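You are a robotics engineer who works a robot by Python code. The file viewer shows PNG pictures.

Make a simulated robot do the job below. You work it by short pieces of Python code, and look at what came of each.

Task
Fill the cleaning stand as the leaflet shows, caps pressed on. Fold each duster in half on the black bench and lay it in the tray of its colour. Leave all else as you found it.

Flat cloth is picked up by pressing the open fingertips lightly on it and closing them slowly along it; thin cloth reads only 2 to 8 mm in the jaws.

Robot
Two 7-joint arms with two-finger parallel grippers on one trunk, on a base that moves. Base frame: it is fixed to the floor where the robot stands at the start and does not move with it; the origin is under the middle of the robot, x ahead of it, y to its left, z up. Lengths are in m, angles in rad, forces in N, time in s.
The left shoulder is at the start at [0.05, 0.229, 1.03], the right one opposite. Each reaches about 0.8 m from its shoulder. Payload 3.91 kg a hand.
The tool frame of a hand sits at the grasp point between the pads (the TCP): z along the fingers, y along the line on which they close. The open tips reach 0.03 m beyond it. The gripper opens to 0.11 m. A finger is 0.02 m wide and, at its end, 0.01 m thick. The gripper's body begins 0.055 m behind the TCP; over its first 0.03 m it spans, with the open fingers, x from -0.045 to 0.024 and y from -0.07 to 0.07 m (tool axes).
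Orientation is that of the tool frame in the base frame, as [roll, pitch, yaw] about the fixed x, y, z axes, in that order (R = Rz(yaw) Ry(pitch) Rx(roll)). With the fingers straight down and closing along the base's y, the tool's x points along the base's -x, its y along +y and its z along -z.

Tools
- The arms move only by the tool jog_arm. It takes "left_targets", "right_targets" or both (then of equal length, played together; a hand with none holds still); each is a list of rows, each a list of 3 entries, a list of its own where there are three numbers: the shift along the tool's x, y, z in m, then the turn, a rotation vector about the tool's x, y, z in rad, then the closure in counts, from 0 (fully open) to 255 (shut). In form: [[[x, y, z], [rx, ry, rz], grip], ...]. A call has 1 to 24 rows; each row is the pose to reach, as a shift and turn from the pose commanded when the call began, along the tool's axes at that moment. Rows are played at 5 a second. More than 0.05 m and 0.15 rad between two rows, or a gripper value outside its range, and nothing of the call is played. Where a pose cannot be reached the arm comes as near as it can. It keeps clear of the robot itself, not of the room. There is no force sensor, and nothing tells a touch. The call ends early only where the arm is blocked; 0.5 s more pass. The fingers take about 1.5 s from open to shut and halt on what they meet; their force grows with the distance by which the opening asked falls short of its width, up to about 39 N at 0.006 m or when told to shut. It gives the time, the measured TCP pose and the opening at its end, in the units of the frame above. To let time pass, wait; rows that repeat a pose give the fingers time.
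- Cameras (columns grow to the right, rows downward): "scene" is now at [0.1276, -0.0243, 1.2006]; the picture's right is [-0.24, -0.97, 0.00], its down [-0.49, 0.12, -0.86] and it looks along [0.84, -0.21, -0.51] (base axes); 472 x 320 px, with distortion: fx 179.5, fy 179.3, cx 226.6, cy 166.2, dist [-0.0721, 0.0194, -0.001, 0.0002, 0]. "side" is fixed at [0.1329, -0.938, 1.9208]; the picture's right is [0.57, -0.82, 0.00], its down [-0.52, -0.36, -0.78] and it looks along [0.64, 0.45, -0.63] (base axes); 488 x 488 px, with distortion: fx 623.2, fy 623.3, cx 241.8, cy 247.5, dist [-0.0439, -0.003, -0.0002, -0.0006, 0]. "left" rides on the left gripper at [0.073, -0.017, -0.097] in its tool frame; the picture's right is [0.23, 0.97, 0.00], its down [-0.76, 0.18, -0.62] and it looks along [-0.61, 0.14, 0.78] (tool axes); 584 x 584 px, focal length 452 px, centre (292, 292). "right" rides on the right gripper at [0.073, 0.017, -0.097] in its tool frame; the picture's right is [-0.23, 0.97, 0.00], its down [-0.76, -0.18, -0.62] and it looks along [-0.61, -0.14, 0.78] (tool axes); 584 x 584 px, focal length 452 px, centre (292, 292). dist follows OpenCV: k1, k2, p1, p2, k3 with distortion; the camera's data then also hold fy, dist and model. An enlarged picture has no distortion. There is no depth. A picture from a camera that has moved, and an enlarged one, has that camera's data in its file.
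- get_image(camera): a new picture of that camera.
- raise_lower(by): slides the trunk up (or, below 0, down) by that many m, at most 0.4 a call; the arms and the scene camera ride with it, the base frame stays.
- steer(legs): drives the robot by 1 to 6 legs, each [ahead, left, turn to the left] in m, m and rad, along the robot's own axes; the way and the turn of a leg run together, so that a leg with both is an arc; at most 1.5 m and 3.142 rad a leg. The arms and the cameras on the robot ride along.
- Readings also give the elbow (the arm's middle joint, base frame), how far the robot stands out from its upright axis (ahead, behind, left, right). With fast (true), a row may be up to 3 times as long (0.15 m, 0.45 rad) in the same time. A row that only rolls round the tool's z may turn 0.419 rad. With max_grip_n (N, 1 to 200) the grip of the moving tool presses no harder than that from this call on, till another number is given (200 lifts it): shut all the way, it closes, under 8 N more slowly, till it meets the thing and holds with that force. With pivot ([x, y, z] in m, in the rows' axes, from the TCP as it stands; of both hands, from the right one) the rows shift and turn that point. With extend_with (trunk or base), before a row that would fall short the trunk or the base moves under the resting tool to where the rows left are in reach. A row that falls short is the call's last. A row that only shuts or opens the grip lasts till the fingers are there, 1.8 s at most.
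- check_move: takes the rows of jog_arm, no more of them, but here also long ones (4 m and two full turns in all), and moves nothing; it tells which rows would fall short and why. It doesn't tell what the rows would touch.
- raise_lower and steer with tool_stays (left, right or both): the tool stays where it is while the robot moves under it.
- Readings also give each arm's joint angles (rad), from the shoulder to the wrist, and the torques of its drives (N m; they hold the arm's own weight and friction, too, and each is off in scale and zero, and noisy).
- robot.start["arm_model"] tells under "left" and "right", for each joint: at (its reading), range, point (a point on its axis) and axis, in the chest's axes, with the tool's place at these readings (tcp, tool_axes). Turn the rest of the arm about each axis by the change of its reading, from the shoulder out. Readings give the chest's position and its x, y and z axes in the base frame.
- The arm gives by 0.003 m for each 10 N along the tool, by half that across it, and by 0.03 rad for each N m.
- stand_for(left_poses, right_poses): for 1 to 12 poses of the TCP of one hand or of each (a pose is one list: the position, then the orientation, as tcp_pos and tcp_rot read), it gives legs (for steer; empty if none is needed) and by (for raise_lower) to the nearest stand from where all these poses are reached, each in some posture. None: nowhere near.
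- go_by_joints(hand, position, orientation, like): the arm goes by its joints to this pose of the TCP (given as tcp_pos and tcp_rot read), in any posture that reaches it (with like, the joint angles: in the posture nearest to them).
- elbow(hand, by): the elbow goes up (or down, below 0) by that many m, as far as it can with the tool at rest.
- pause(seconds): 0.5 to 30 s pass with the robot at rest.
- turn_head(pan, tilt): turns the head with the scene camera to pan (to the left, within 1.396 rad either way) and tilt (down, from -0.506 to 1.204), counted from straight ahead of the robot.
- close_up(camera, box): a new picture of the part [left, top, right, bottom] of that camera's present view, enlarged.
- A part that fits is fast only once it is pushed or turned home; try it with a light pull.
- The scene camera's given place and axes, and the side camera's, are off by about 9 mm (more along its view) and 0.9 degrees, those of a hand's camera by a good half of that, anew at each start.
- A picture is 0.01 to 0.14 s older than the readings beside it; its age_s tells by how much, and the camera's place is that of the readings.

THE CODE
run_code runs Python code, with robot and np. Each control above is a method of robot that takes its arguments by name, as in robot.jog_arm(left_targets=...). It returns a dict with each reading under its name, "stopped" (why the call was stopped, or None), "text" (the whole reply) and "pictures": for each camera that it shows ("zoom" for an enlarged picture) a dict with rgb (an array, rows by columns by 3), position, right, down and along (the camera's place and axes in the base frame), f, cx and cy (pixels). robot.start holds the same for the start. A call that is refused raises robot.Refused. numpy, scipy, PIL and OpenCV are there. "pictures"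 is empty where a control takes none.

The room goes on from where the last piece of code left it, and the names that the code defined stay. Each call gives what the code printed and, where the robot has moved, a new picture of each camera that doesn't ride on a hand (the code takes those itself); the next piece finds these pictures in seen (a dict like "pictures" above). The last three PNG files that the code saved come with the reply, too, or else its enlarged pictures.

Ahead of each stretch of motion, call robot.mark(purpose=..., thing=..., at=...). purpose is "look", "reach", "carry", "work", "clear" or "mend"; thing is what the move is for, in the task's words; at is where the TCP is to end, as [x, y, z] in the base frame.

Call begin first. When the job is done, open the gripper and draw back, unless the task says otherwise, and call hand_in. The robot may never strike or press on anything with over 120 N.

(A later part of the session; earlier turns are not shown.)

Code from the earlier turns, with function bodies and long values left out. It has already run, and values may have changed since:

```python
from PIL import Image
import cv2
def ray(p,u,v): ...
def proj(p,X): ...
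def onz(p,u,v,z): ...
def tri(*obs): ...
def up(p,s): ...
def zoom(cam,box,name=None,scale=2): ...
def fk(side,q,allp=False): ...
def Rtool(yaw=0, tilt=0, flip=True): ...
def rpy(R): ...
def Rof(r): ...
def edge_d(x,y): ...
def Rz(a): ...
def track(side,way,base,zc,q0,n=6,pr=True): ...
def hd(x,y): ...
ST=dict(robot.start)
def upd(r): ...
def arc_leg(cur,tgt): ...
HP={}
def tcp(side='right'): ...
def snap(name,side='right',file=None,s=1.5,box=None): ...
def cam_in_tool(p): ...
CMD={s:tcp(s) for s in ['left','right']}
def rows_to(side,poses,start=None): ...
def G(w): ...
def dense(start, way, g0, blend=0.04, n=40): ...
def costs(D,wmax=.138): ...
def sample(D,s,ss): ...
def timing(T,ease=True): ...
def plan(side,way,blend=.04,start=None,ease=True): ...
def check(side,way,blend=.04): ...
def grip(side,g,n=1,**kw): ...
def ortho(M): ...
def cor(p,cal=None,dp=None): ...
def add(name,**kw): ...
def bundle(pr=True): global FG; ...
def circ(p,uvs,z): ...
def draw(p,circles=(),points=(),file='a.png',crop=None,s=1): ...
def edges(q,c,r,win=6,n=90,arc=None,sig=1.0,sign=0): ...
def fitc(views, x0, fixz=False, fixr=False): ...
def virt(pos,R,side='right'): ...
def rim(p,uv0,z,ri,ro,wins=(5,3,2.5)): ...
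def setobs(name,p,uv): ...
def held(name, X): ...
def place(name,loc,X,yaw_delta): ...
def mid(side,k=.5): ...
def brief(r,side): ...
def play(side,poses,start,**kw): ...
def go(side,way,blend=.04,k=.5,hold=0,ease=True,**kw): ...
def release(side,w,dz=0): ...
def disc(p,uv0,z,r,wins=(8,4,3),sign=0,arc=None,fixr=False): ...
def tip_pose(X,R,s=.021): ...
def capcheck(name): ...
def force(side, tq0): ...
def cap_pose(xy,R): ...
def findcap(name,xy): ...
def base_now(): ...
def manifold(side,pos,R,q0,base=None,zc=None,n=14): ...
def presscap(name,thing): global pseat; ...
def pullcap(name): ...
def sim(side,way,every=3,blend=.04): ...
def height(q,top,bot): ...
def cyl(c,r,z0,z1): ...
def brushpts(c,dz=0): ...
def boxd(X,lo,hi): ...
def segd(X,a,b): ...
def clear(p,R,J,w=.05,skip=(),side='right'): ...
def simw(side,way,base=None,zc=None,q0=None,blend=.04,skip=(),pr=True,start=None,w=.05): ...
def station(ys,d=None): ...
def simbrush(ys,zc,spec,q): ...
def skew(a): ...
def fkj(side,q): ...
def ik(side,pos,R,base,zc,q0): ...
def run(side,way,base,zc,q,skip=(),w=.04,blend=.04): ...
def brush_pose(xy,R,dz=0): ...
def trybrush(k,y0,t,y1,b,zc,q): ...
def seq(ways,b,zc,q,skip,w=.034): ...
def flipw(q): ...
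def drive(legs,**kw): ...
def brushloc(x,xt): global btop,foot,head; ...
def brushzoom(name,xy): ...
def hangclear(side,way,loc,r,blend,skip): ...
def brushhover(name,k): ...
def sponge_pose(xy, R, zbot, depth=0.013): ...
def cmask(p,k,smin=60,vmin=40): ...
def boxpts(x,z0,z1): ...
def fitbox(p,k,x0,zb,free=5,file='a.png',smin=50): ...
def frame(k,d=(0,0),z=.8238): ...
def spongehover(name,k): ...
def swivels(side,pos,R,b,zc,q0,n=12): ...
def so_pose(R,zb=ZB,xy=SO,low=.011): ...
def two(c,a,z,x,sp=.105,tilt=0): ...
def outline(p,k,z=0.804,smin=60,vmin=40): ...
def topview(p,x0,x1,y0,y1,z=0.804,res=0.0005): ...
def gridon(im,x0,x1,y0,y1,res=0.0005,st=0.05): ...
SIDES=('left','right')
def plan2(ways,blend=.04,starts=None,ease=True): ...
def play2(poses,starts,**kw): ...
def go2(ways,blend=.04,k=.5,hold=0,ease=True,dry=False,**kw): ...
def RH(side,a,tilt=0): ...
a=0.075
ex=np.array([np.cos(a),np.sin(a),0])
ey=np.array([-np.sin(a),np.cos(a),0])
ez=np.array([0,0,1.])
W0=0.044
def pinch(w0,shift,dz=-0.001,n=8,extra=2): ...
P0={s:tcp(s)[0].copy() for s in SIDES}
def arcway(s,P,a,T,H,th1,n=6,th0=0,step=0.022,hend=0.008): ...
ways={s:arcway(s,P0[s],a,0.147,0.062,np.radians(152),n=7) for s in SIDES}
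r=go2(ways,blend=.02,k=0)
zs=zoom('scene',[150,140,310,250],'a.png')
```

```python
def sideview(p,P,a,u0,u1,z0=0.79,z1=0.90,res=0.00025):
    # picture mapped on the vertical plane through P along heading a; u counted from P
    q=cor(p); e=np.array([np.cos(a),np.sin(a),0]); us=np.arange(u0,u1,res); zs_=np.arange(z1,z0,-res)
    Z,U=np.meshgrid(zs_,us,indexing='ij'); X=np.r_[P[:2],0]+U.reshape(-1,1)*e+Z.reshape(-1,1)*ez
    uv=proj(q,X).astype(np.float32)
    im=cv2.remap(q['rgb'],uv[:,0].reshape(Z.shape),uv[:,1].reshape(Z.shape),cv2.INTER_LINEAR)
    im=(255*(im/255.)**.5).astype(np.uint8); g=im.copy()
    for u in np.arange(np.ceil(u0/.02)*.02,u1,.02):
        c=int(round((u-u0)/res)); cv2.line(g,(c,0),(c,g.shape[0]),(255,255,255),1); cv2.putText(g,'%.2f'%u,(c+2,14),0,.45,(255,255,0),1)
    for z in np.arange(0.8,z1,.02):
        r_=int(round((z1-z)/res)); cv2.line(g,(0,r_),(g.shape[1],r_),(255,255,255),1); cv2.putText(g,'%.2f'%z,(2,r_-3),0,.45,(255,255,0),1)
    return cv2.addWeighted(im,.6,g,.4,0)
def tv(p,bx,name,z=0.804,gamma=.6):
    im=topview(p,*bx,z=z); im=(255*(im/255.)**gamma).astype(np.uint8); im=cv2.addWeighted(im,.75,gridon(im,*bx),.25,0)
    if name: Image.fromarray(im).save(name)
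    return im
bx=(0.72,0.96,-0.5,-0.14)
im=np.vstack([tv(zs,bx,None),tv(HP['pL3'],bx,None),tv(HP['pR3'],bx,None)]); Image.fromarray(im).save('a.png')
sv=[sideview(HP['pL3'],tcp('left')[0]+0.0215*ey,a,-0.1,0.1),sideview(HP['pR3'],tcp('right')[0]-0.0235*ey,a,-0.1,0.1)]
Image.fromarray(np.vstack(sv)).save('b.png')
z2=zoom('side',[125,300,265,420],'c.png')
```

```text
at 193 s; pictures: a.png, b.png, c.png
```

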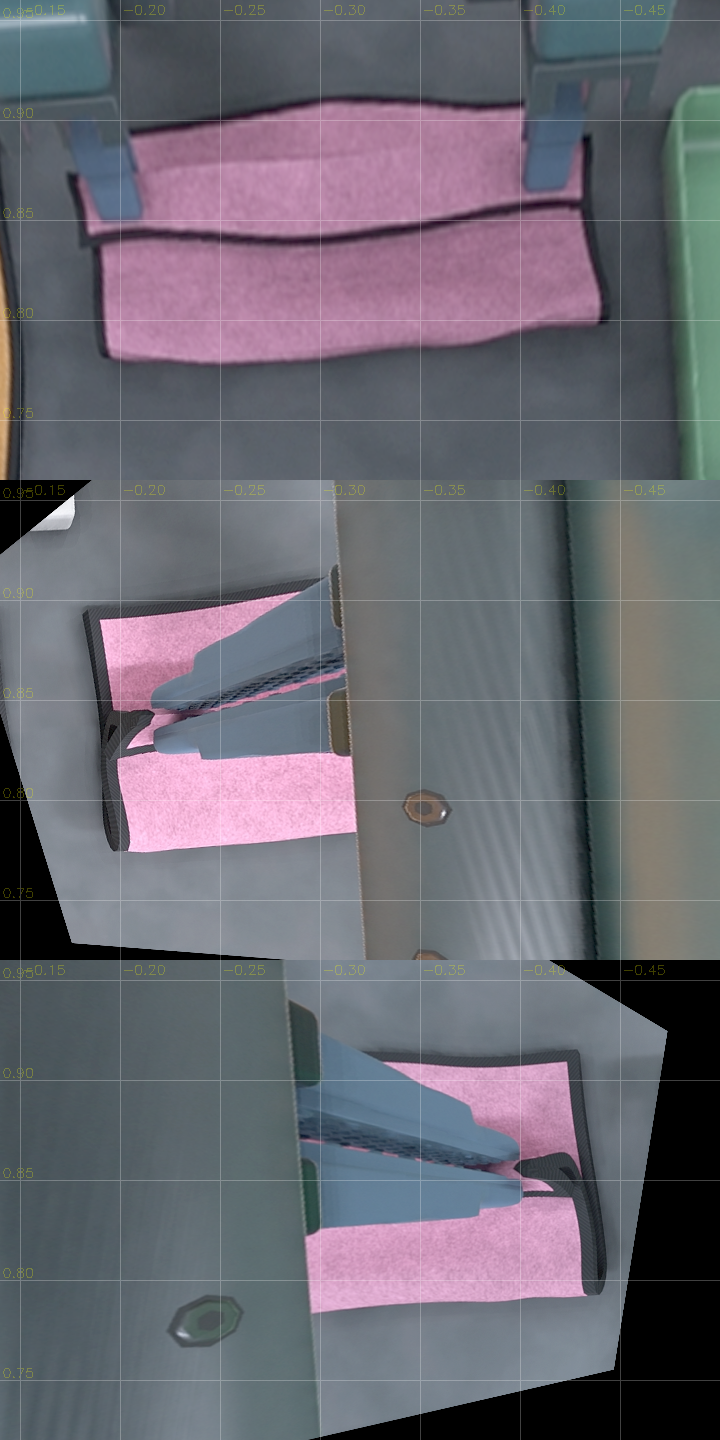

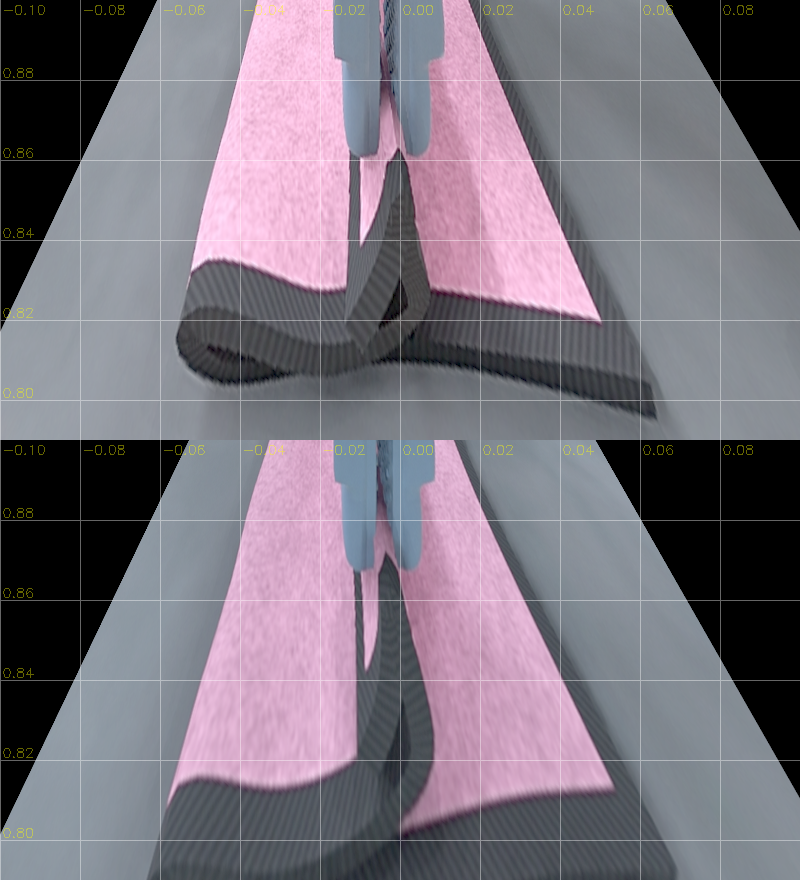

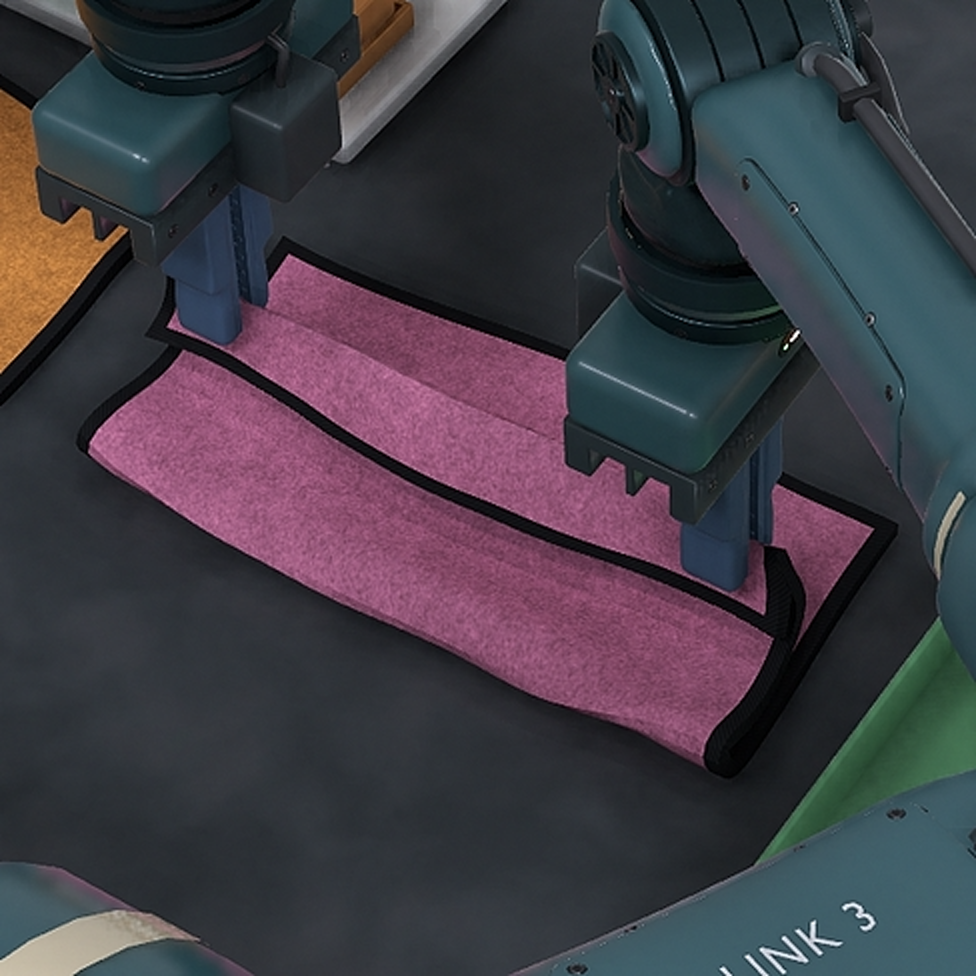

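```python
def letgo(a,fw=0.008,dn=0.003,w=0.044,up_=0.06,back=0.0):
    e=np.array([np.cos(a),np.sin(a),0]); starts={s:CMD[s] for s in SIDES}; poses={}
    for s in SIDES:
        p,R=starts[s]; q=p+e*fw-ez*dn
        poses[s]=[(q,R,255),(q,R,G(0.02)),(q+ez*0.003,R,G(w)),(q+ez*0.015-e*back*.15,R,G(w)),(q+ez*(0.015+up_)/2-e*back*.55,R,G(w)),(q+ez*up_-e*back,R,G(w))]
    return play2(poses,starts)
robot.mark(purpose='clear',thing='pink duster',at=(CMD['right'][0]+ez*0.047-0.022*ex).tolist())
r=letgo(a,up_=0.05,back=0.03)
snap('pL4','left','b.png'); snap('pR4','right','c.png'); z2=zoom('side',[125,300,265,420],'a.png')
```

```text
left t 194.9 pos [0.8141, -0.2131, 0.9137] w 0.0442 q [1.381, 0.459, -1.461, 1.536, 1.396, -1.592, -0.51] elbow [0.6329, 0.0276, 1.1026] chest z 1.1546 stopped None
  err [ 0.0012 -0.0016 -0.0022] [ 0.0039  0.0009 -0.0028] tq [15.17, -0.55, 6.29, 0.74, 0.06, -0.1, -0.03]
right t 194.9 pos [0.829, -0.4102, 0.9157] w 0.0439 q [1.389, 0.48, -1.468, 1.548, 1.412, -1.585, -0.51] elbow [0.6841, -0.6739, 1.1038] chest z 1.1546 stopped None
  err [ 0.0017 -0.0008 -0.0002] [-0.0002  0.0026  0.0018] tq [15.0, -2.06, 5.07, 1.05, 0.01, 0.03, -0.01]
at 195 s; pictures: scene, side, b.png, c.png, a.png
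```

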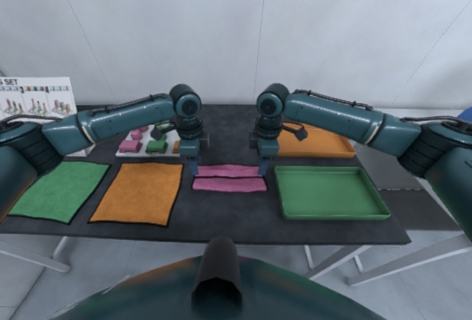

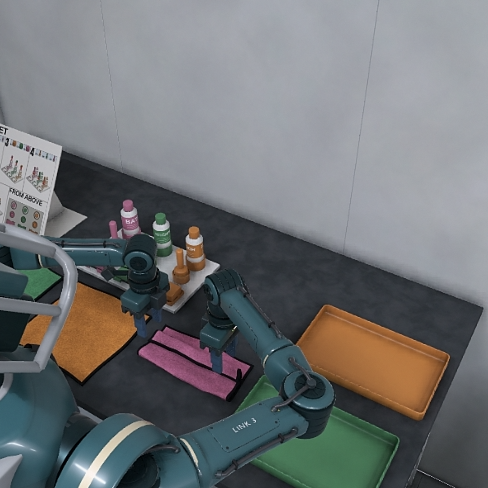

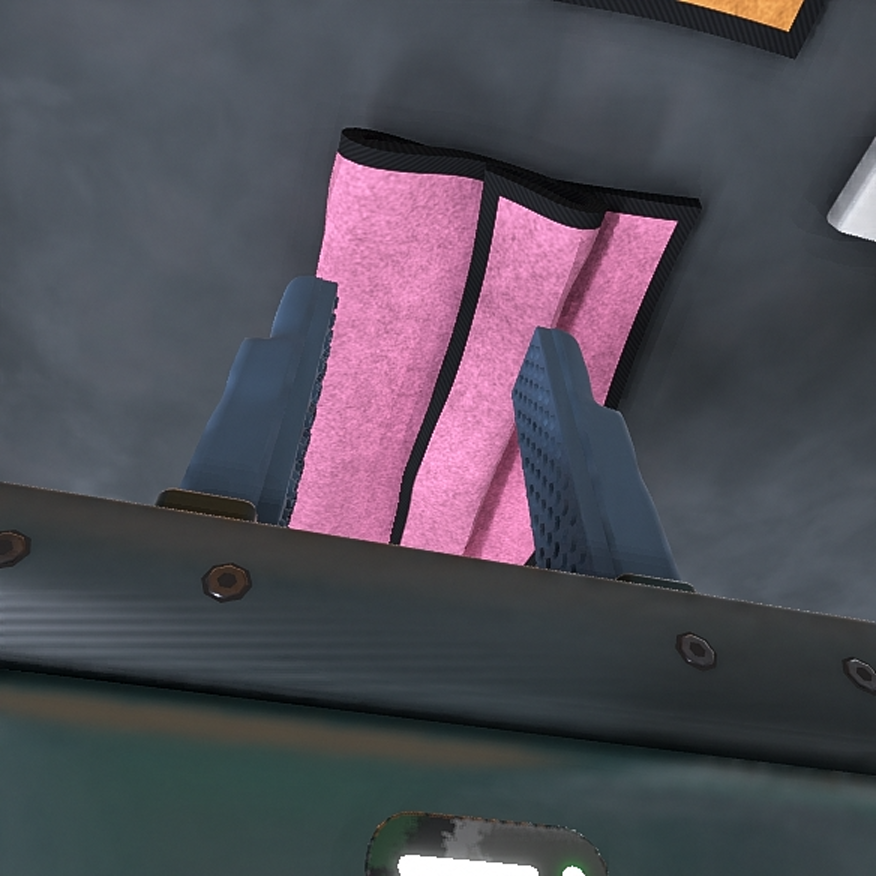

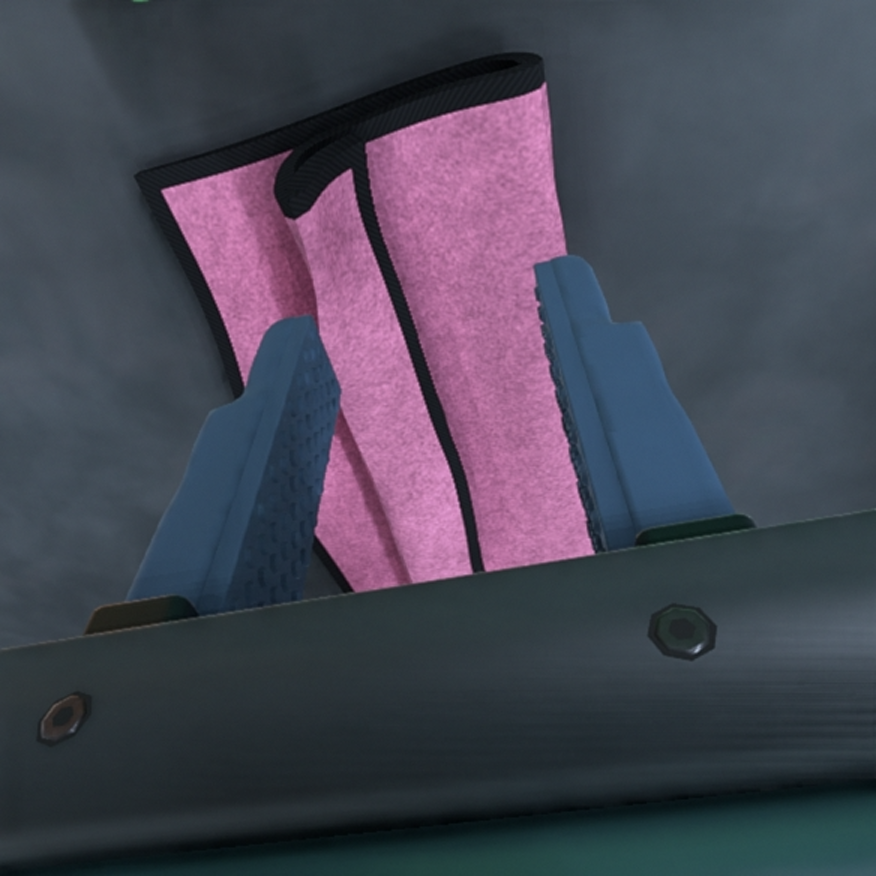

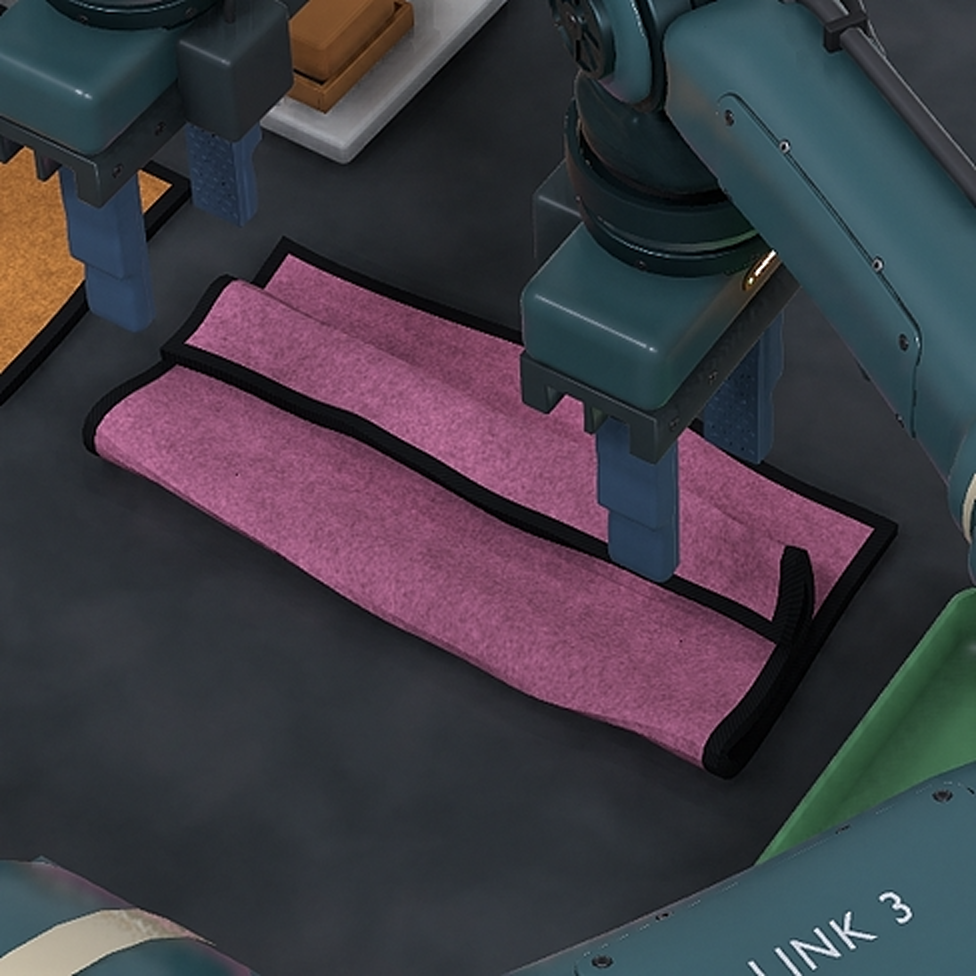

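```python
snap('z1','left','b.png',s=1.5,box=[210,20,480,290]); snap('z2','right','c.png',s=1.5,box=[90,0,380,290])
z2=zoom('side',[210,360,260,410],None); z3=zoom('side',[130,322,180,372],None)
def gam(im,g=.55): return (255*(im/255.)**g).astype(np.uint8)
Image.fromarray(np.hstack([gam(z3['rgb']),gam(z2['rgb'])])).resize((1400,700)).save('a.png')
Image.fromarray(gam(HP['z1']['rgb'])).save('b.png'); Image.fromarray(gam(HP['z2']['rgb'])).save('c.png')
```

```text
at 195 s; pictures: a.png, b.png, c.png
```

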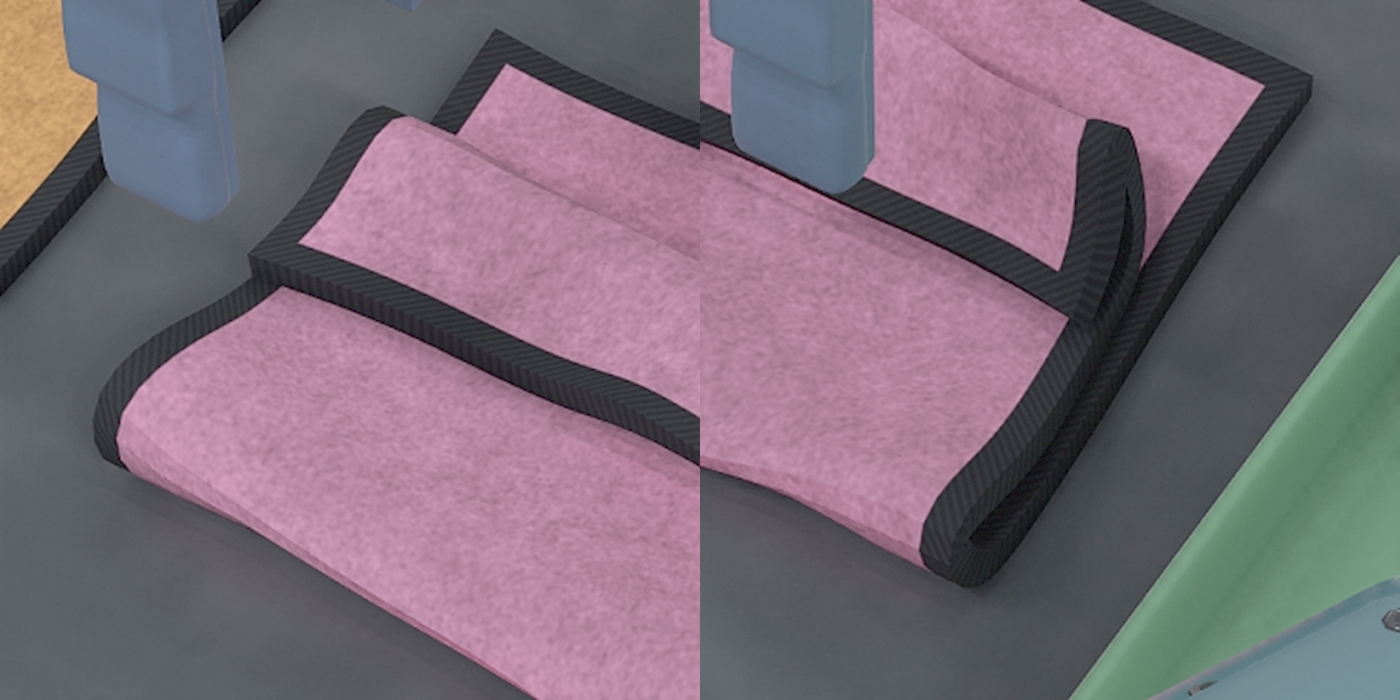

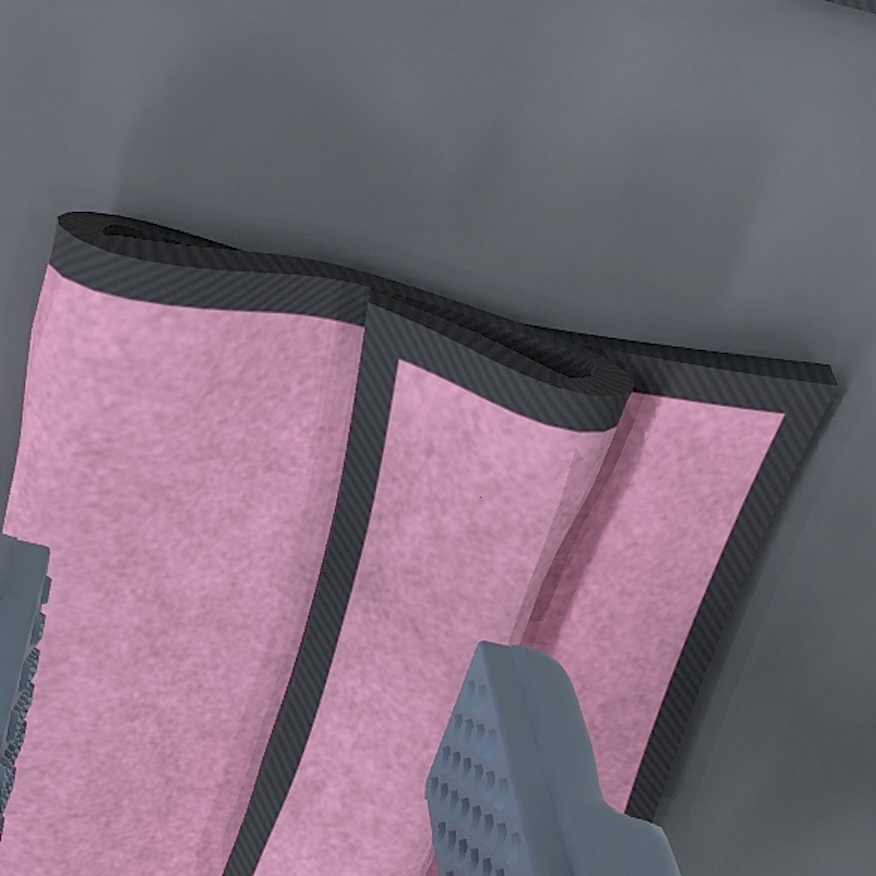

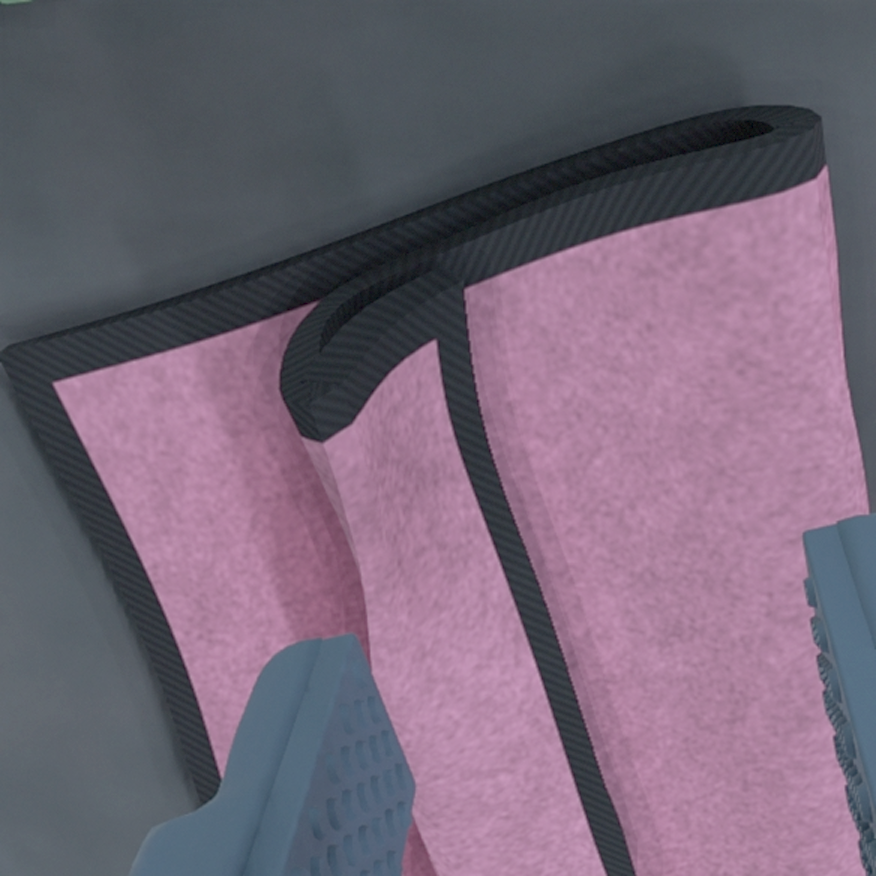

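```python
zs=zoom('scene',[170,150,290,210],None)
bx=(0.74,0.94,-0.48,-0.14)
im=np.vstack([tv(zs,bx,None,z=0.81),tv(HP['pL4'],bx,None,z=0.81),tv(HP['pR4'],bx,None,z=0.81)]); Image.fromarray(im).save('a.png')
def crop(p,box,s=3,g=.55):
    im=p['rgb'][box[1]:box[3],box[0]:box[2]]; return cv2.resize(gam(im,g),None,fx=s,fy=s,interpolation=cv2.INTER_CUBIC)
Image.fromarray(np.vstack([np.hstack([crop(HP['pL2'],(340,180,560,380)),crop(HP['pR2'],(310,170,530,370))]),np.hstack([crop(HP['pL3'],(340,170,560,370)),crop(HP['pR3'],(310,140,530,340))])])).save('b.png')
```

```text
at 195 s; pictures: a.png, b.png
```

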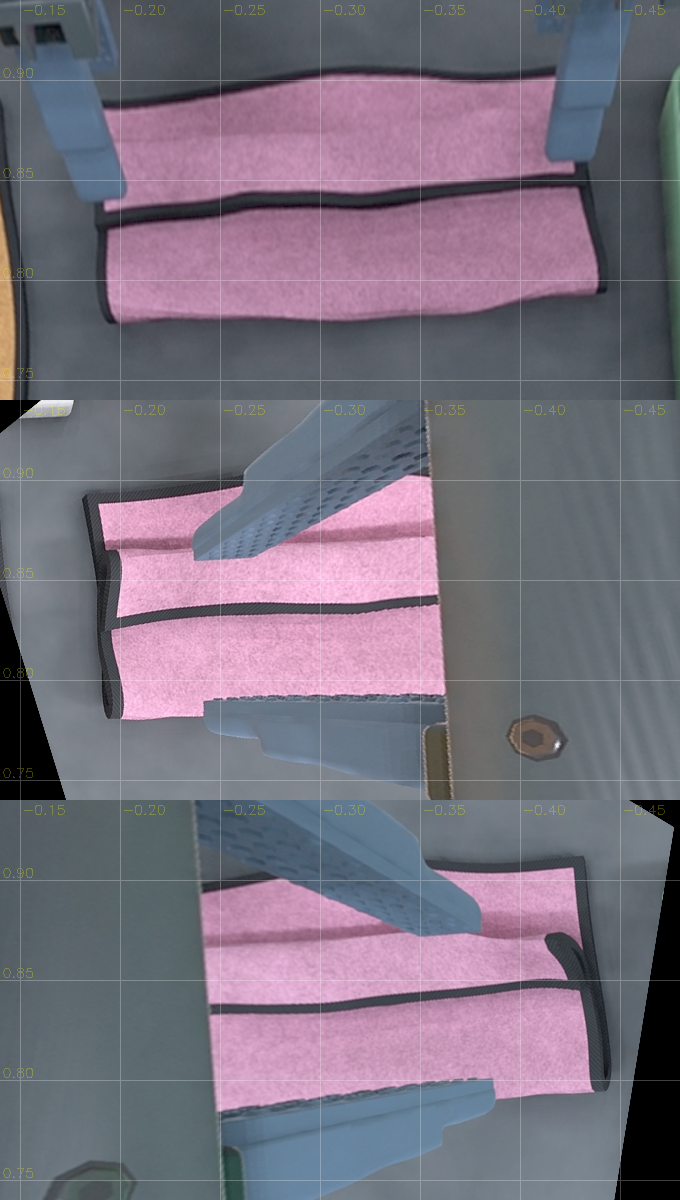

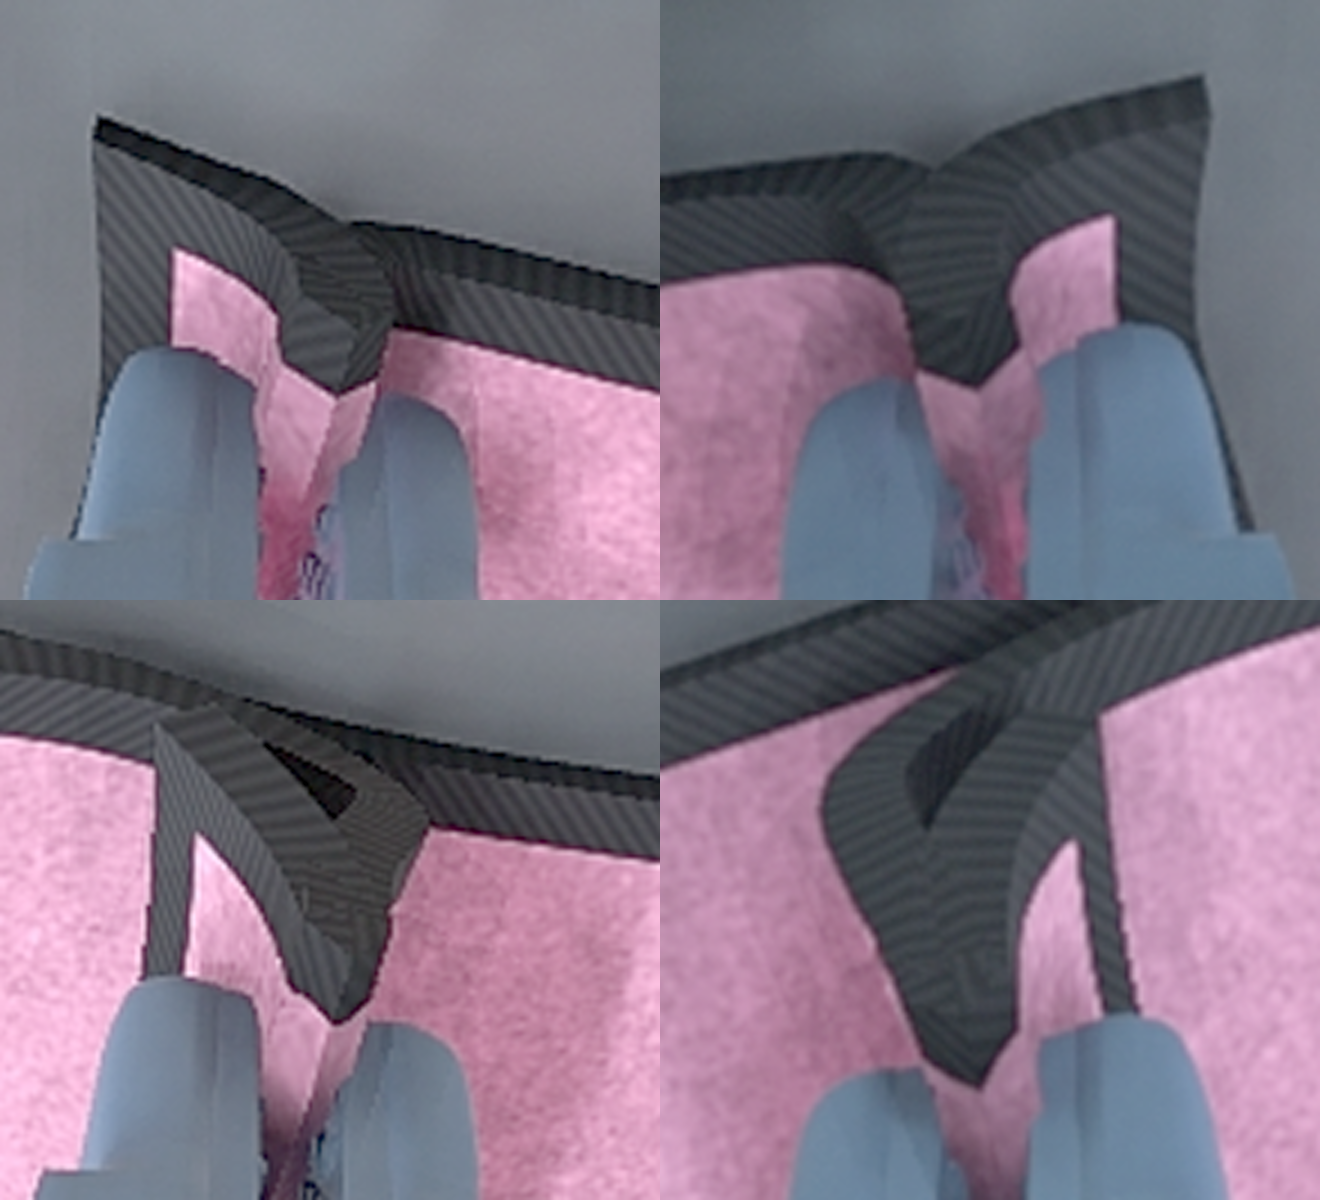

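```python
def axes(a,t):
    e=np.array([np.cos(a),np.sin(a),0]); return e*np.sin(t)-ez*np.cos(t), e*np.cos(t)+ez*np.sin(t)
def tcp_from_far(F,a,t,w):
    zt,c=axes(a,t); return np.array(F)-0.0293*zt-w/2*c
a=0.07; ex=np.array([np.cos(a),np.sin(a),0]); ey=np.array([-np.sin(a),np.cos(a),0])
CR={'left':np.array([0.7815,-0.222,0]),'right':np.array([0.7935,-0.412,0])}
t=0.09; ways={}
for s in SIDES:
    c=tcp_from_far(CR[s]+0.036*ex+ez*0.8055,a,t,W0)
    ways[s]=[(c+ez*0.03,RH(s,a,t),G(W0),0.03),(c+ez*0.010,RH(s,a,t),None,0.015),(c,RH(s,a,t),None,0.005)]
robot.mark(purpose='mend',thing='pink duster',at=ways['right'][-1][0].tolist())
r=go2(ways,blend=.015)
snap('pL5','left'); snap('pR5','right')
def both(n1,n2,file,box=(140,60,740,560)):
    Image.fromarray(np.hstack([gam(HP[n]['rgb'],.7)[box[1]:box[3],box[0]:box[2]] for n in (n1,n2)])).save(file)
both('pL5','pR5','a.png')
```

```text
left t 196.4 pos [0.7939, -0.2211, 0.8347] w 0.0442 q [1.257, 0.476, -1.571, 1.623, 1.196, -1.408, -0.396] elbow [0.6176, 0.0336, 1.0665] chest z 1.156 stopped None
  err [0.001  0.0001 0.002 ] [ 0.0013 -0.0045  0.0062] tq [12.28, -0.08, 4.66, 1.33, -0.07, 0.17, 0.02]
right t 196.4 pos [0.8055, -0.411, 0.8341] w 0.0441 q [1.255, 0.517, -1.574, 1.653, 1.196, -1.398, -0.391] elbow [0.6713, -0.6888, 1.0681] chest z 1.156 stopped None
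  err [0.0006 0.0002 0.0014] [ 0.0015 -0.0075 -0.0002] tq [11.9, -1.87, 3.79, 1.92, -0.16, 0.43, 0.07]
at 196 s; pictures: scene, side, a.png
```

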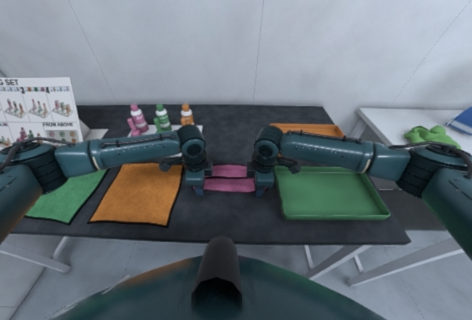

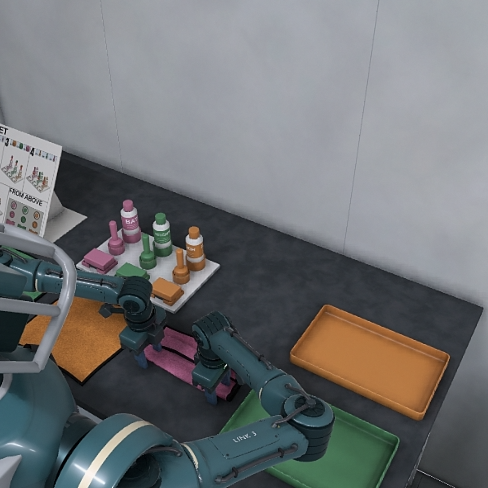

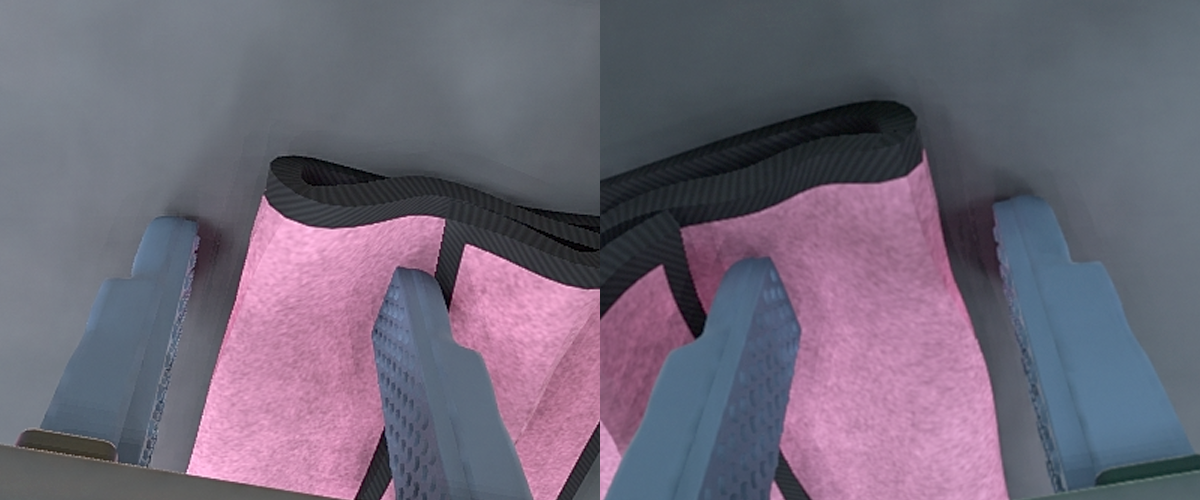

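```python
zt,c=axes(a,t)
robot.mark(purpose='mend',thing='pink duster',at=(CMD['right'][0]+0.018*c).tolist())
r=pinch(W0,0.0185*c,dz=-0.0005,n=7,extra=1)
snap('pL6','left'); snap('pR6','right'); both('pL6','pR6','a.png'); z2=zoom('side',[125,300,265,420],'b.png')
```

```text
left t 198.2 pos [0.8105, -0.2221, 0.8381] w 0.0075 q [1.265, 0.449, -1.555, 1.545, 1.222, -1.401, -0.461] elbow [0.6258, 0.0229, 1.066] chest z 1.1542 stopped None
  err [-0.0008 -0.0022  0.0042] [-0.0081  0.0008 -0.0008] tq [12.86, 3.08, 3.63, -0.47, -0.75, -0.38, -0.02]
right t 198.2 pos [0.8216, -0.4076, 0.8358] w 0.0068 q [1.264, 0.489, -1.56, 1.578, 1.216, -1.395, -0.443] elbow [0.6756, -0.6746, 1.0695] chest z 1.1542 stopped None
  err [-0.0017  0.0023  0.0019] [ 0.0072 -0.0021  0.0018] tq [12.05, 0.18, 3.12, 0.04, -0.92, 0.32, 0.08]
at 198 s; pictures: scene, side, a.png, b.png
```

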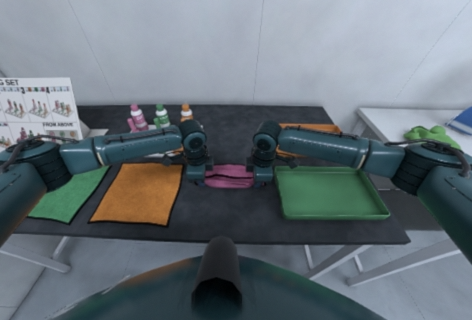

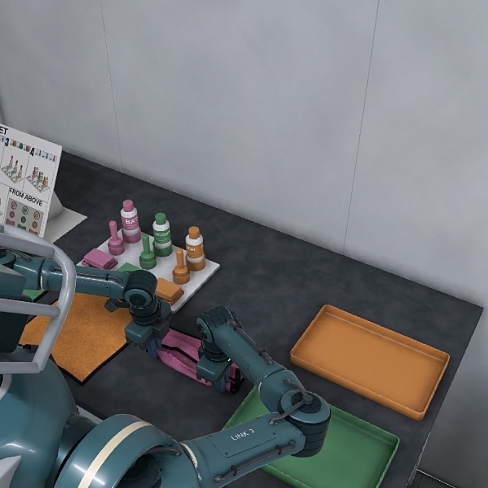

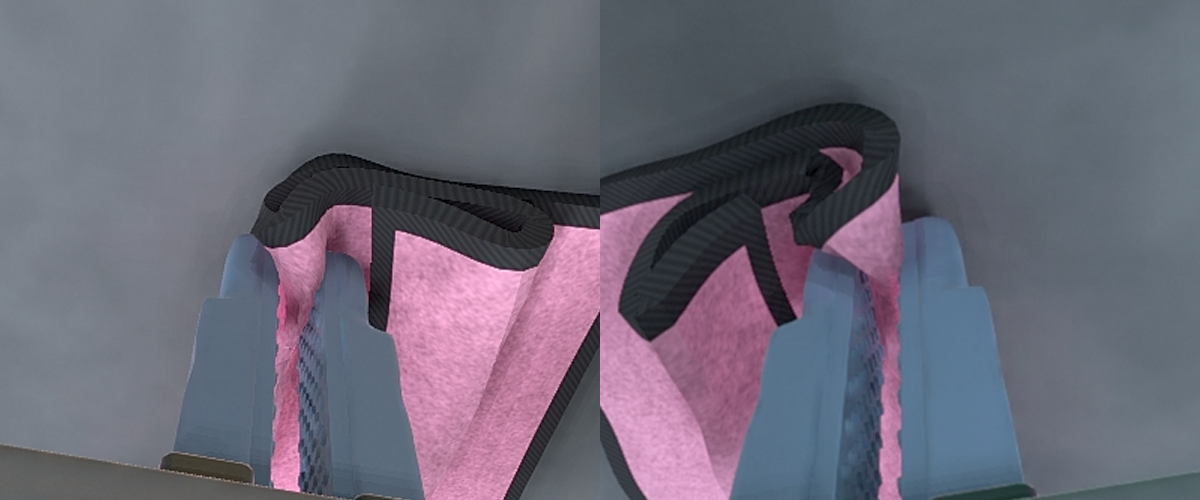

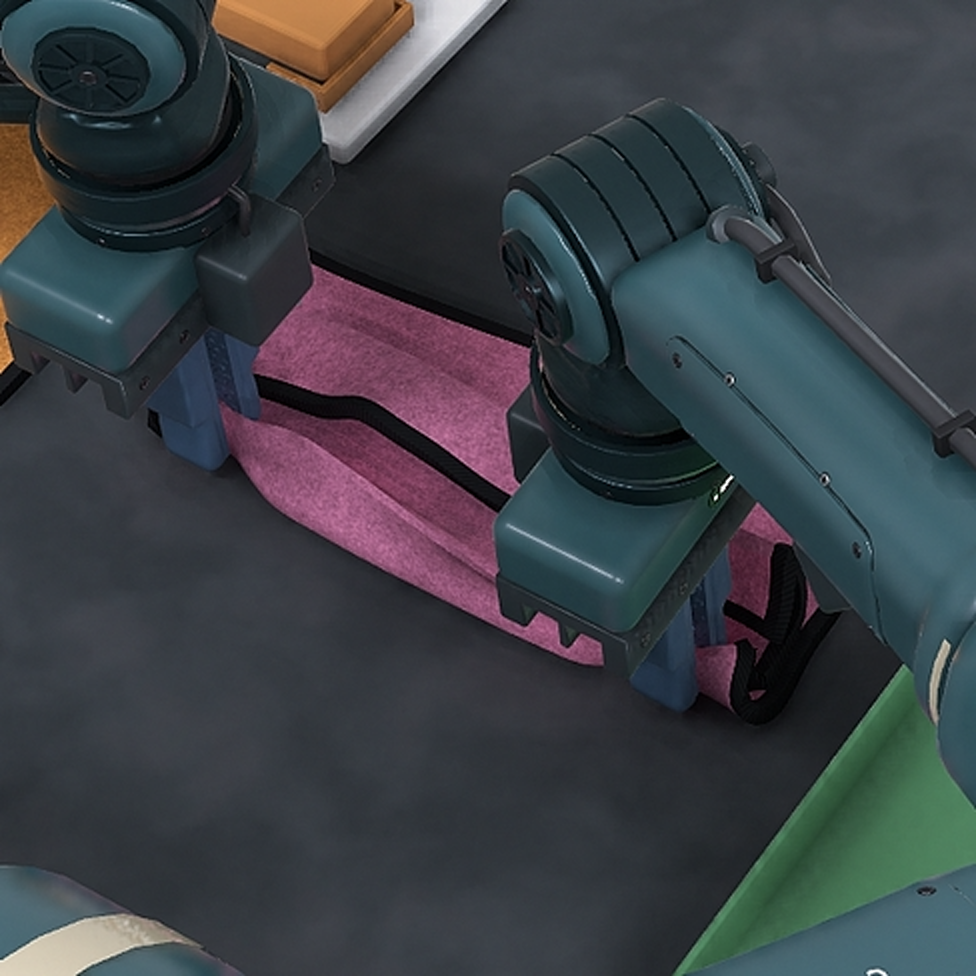

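```python
ways={}
for s in SIDES:
    p=CMD[s][0]; ways[s]=[(p+ez*0.04+ex*0.005,RH(s,a,0.09),None,0.02),(p+ez*0.115+ex*0.045,RH(s,a,0.2),None,0.03)]
robot.mark(purpose='mend',thing='pink duster',at=ways['right'][-1][0].tolist())
r=go2(ways,blend=.03,k=0)
snap('pL7','left'); snap('pR7','right'); both('pL7','pR7','a.png'); z2=zoom('side',[125,280,265,420],'b.png'); zs=zoom('scene',[160,120,300,215],'c.png')
```

```text
left t 199.9 pos [0.8565, -0.2166, 0.9489] w 0.0074 q [1.435, 0.435, -1.443, 1.511, 1.278, -1.531, -0.517] elbow [0.6357, 0.0208, 1.1176] chest z 1.155 stopped None
  err [0.0003 0.0002 0.    ] [-0.0053  0.004  -0.0008] tq [15.82, 1.45, 6.02, 0.59, -0.44, -0.25, 0.03]
right t 199.9 pos [0.8686, -0.406, 0.9486] w 0.0054 q [1.452, 0.478, -1.471, 1.55, 1.29, -1.517, -0.496] elbow [0.6871, -0.6749, 1.125] chest z 1.155 stopped None
  err [ 0.0004  0.0008 -0.0003] [ 0.0021 -0.0015 -0.0012] tq [15.47, 0.21, 4.83, 0.29, -0.48, -0.26, -0.02]
at 201 s; pictures: scene, side, a.png, b.png, c.png
```

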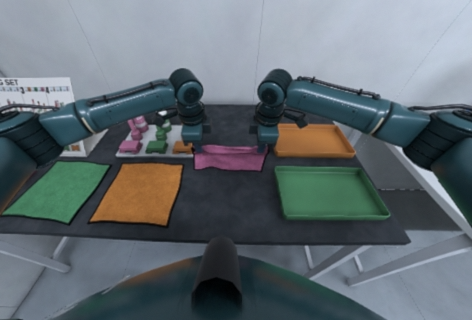

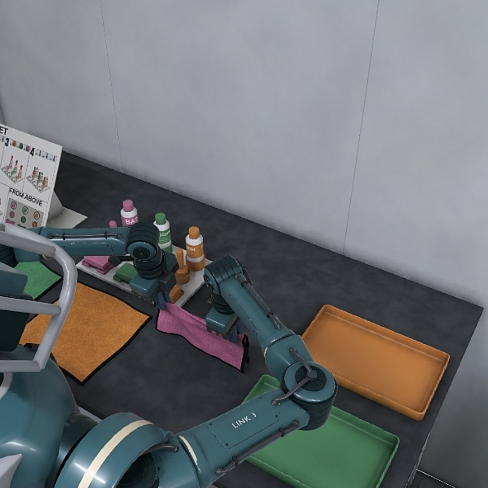

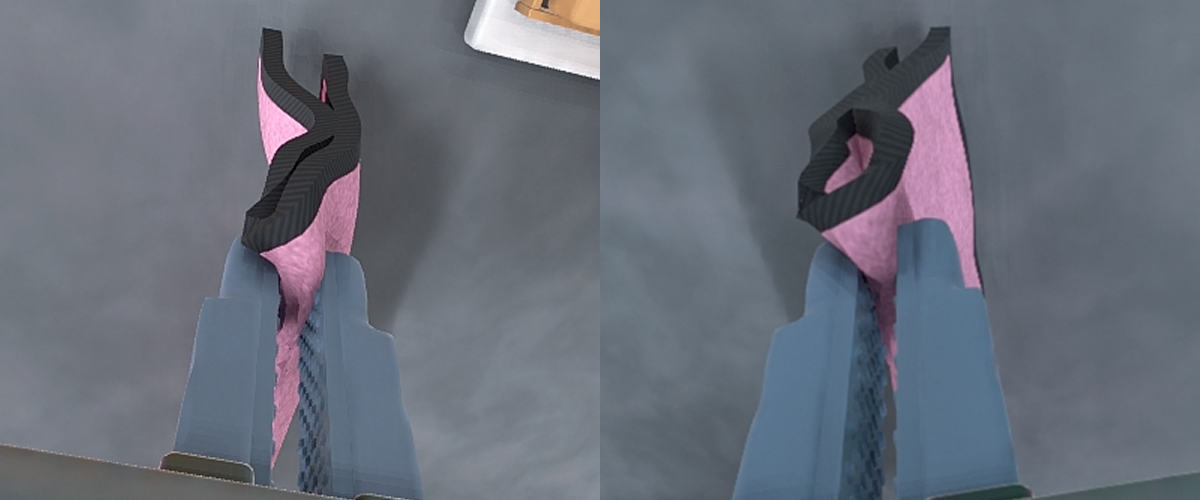

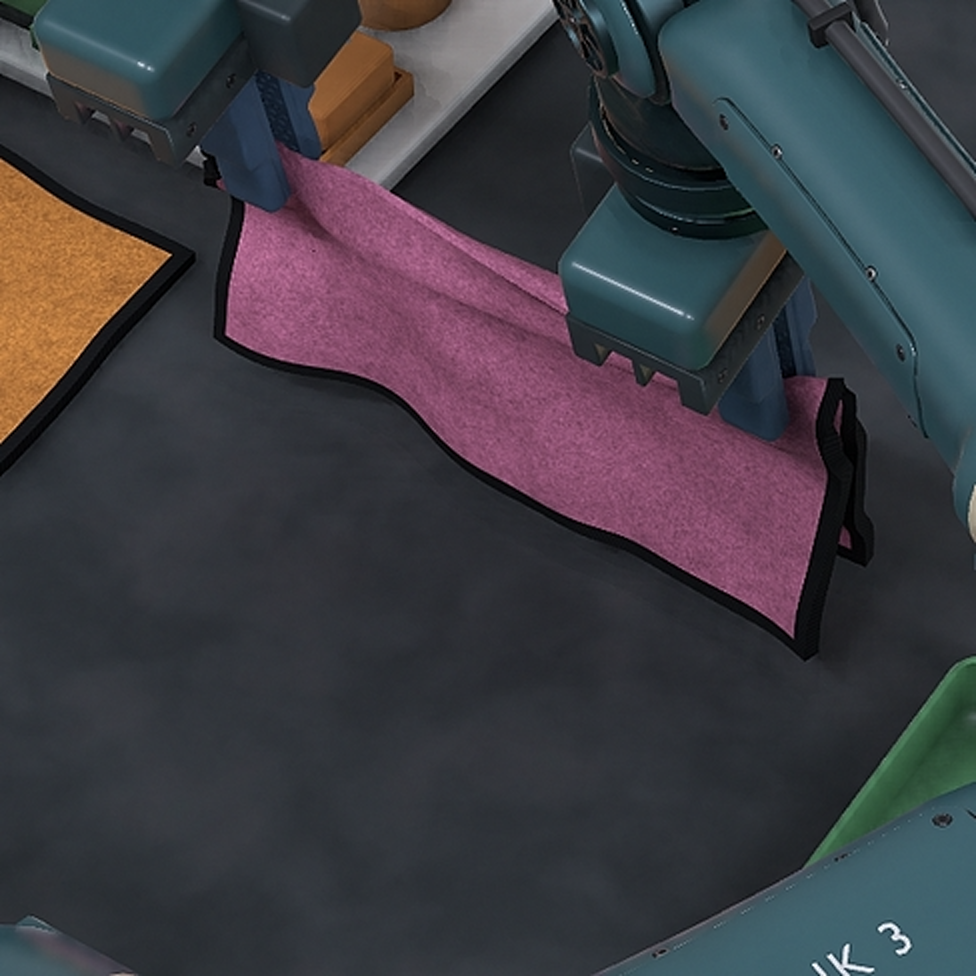

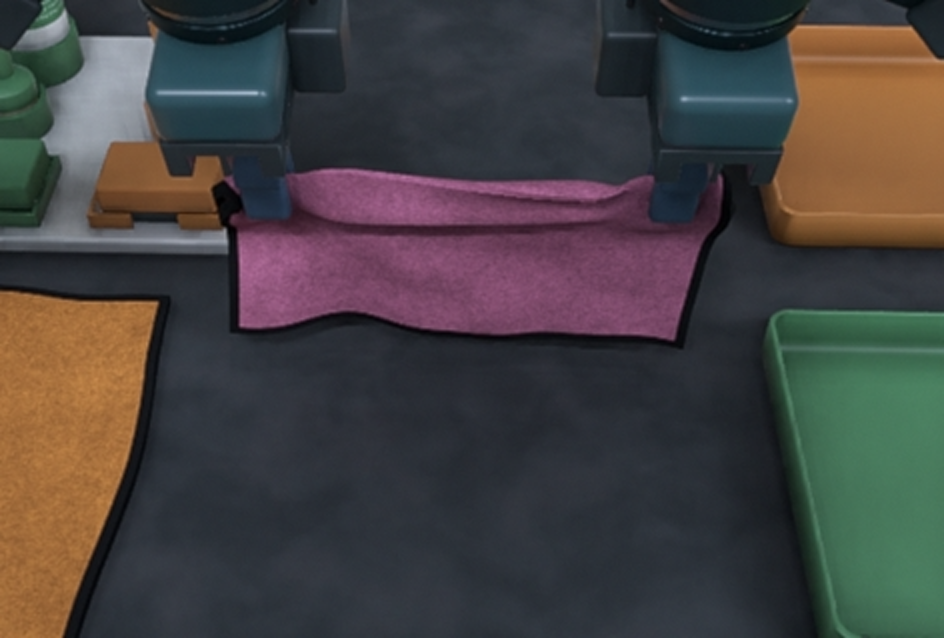

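```python
cs,cz,cl,cr=cor(z2),cor(zs),cor(HP['pL7']),cor(HP['pR7'])
print('near right',tri((cs,810,655),(cz,682,346),(cr,482,88)))
print('far right',tri((cs,868,560),(cr,428,108)))
print('near left',tri((cs,218,338),(cz,235,330),(cl,410,89)))
print('apex right',tri((cs,836,380),(cr,340,272)))
d=ray(cl,475,115); 
for y in (-0.19,-0.195,-0.2): print('far left',d[0]+d[1]*(y-d[0][1])/d[1][1])
print('near mid',tri((cs,520,508),(cz,490,338)))
z3=zoom('side',[205,320,260,380],None); Image.fromarray(gam(z3['rgb'])).save('a.png')
snap('z1','left',s=1.5,box=[200,30,400,230]); snap('z2','right',s=1.5,box=[180,30,380,230]); both('z1','z2','b.png',box=(0,0,876,876))
```

```text
near right (array([ 0.8754, -0.4255,  0.811 ]), [0.0032, 0.0017, 0.002])
far right (array([ 0.8862, -0.4338,  0.8511]), [0.0027, 0.0027])
near left (array([ 0.8628, -0.184 ,  0.8186]), [0.0027, 0.0014, 0.0031])
apex right (array([ 0.8882, -0.4223,  0.9253]), [0.0002, 0.0002])
far left [ 0.8928 -0.19    0.8064]
far left [ 0.9007 -0.195   0.7817]
far left [ 0.9087 -0.2     0.757 ]
near mid (array([ 0.8502, -0.324 ,  0.8366]), [0.0007, 0.0007])
at 201 s; pictures: a.png, b.png
```

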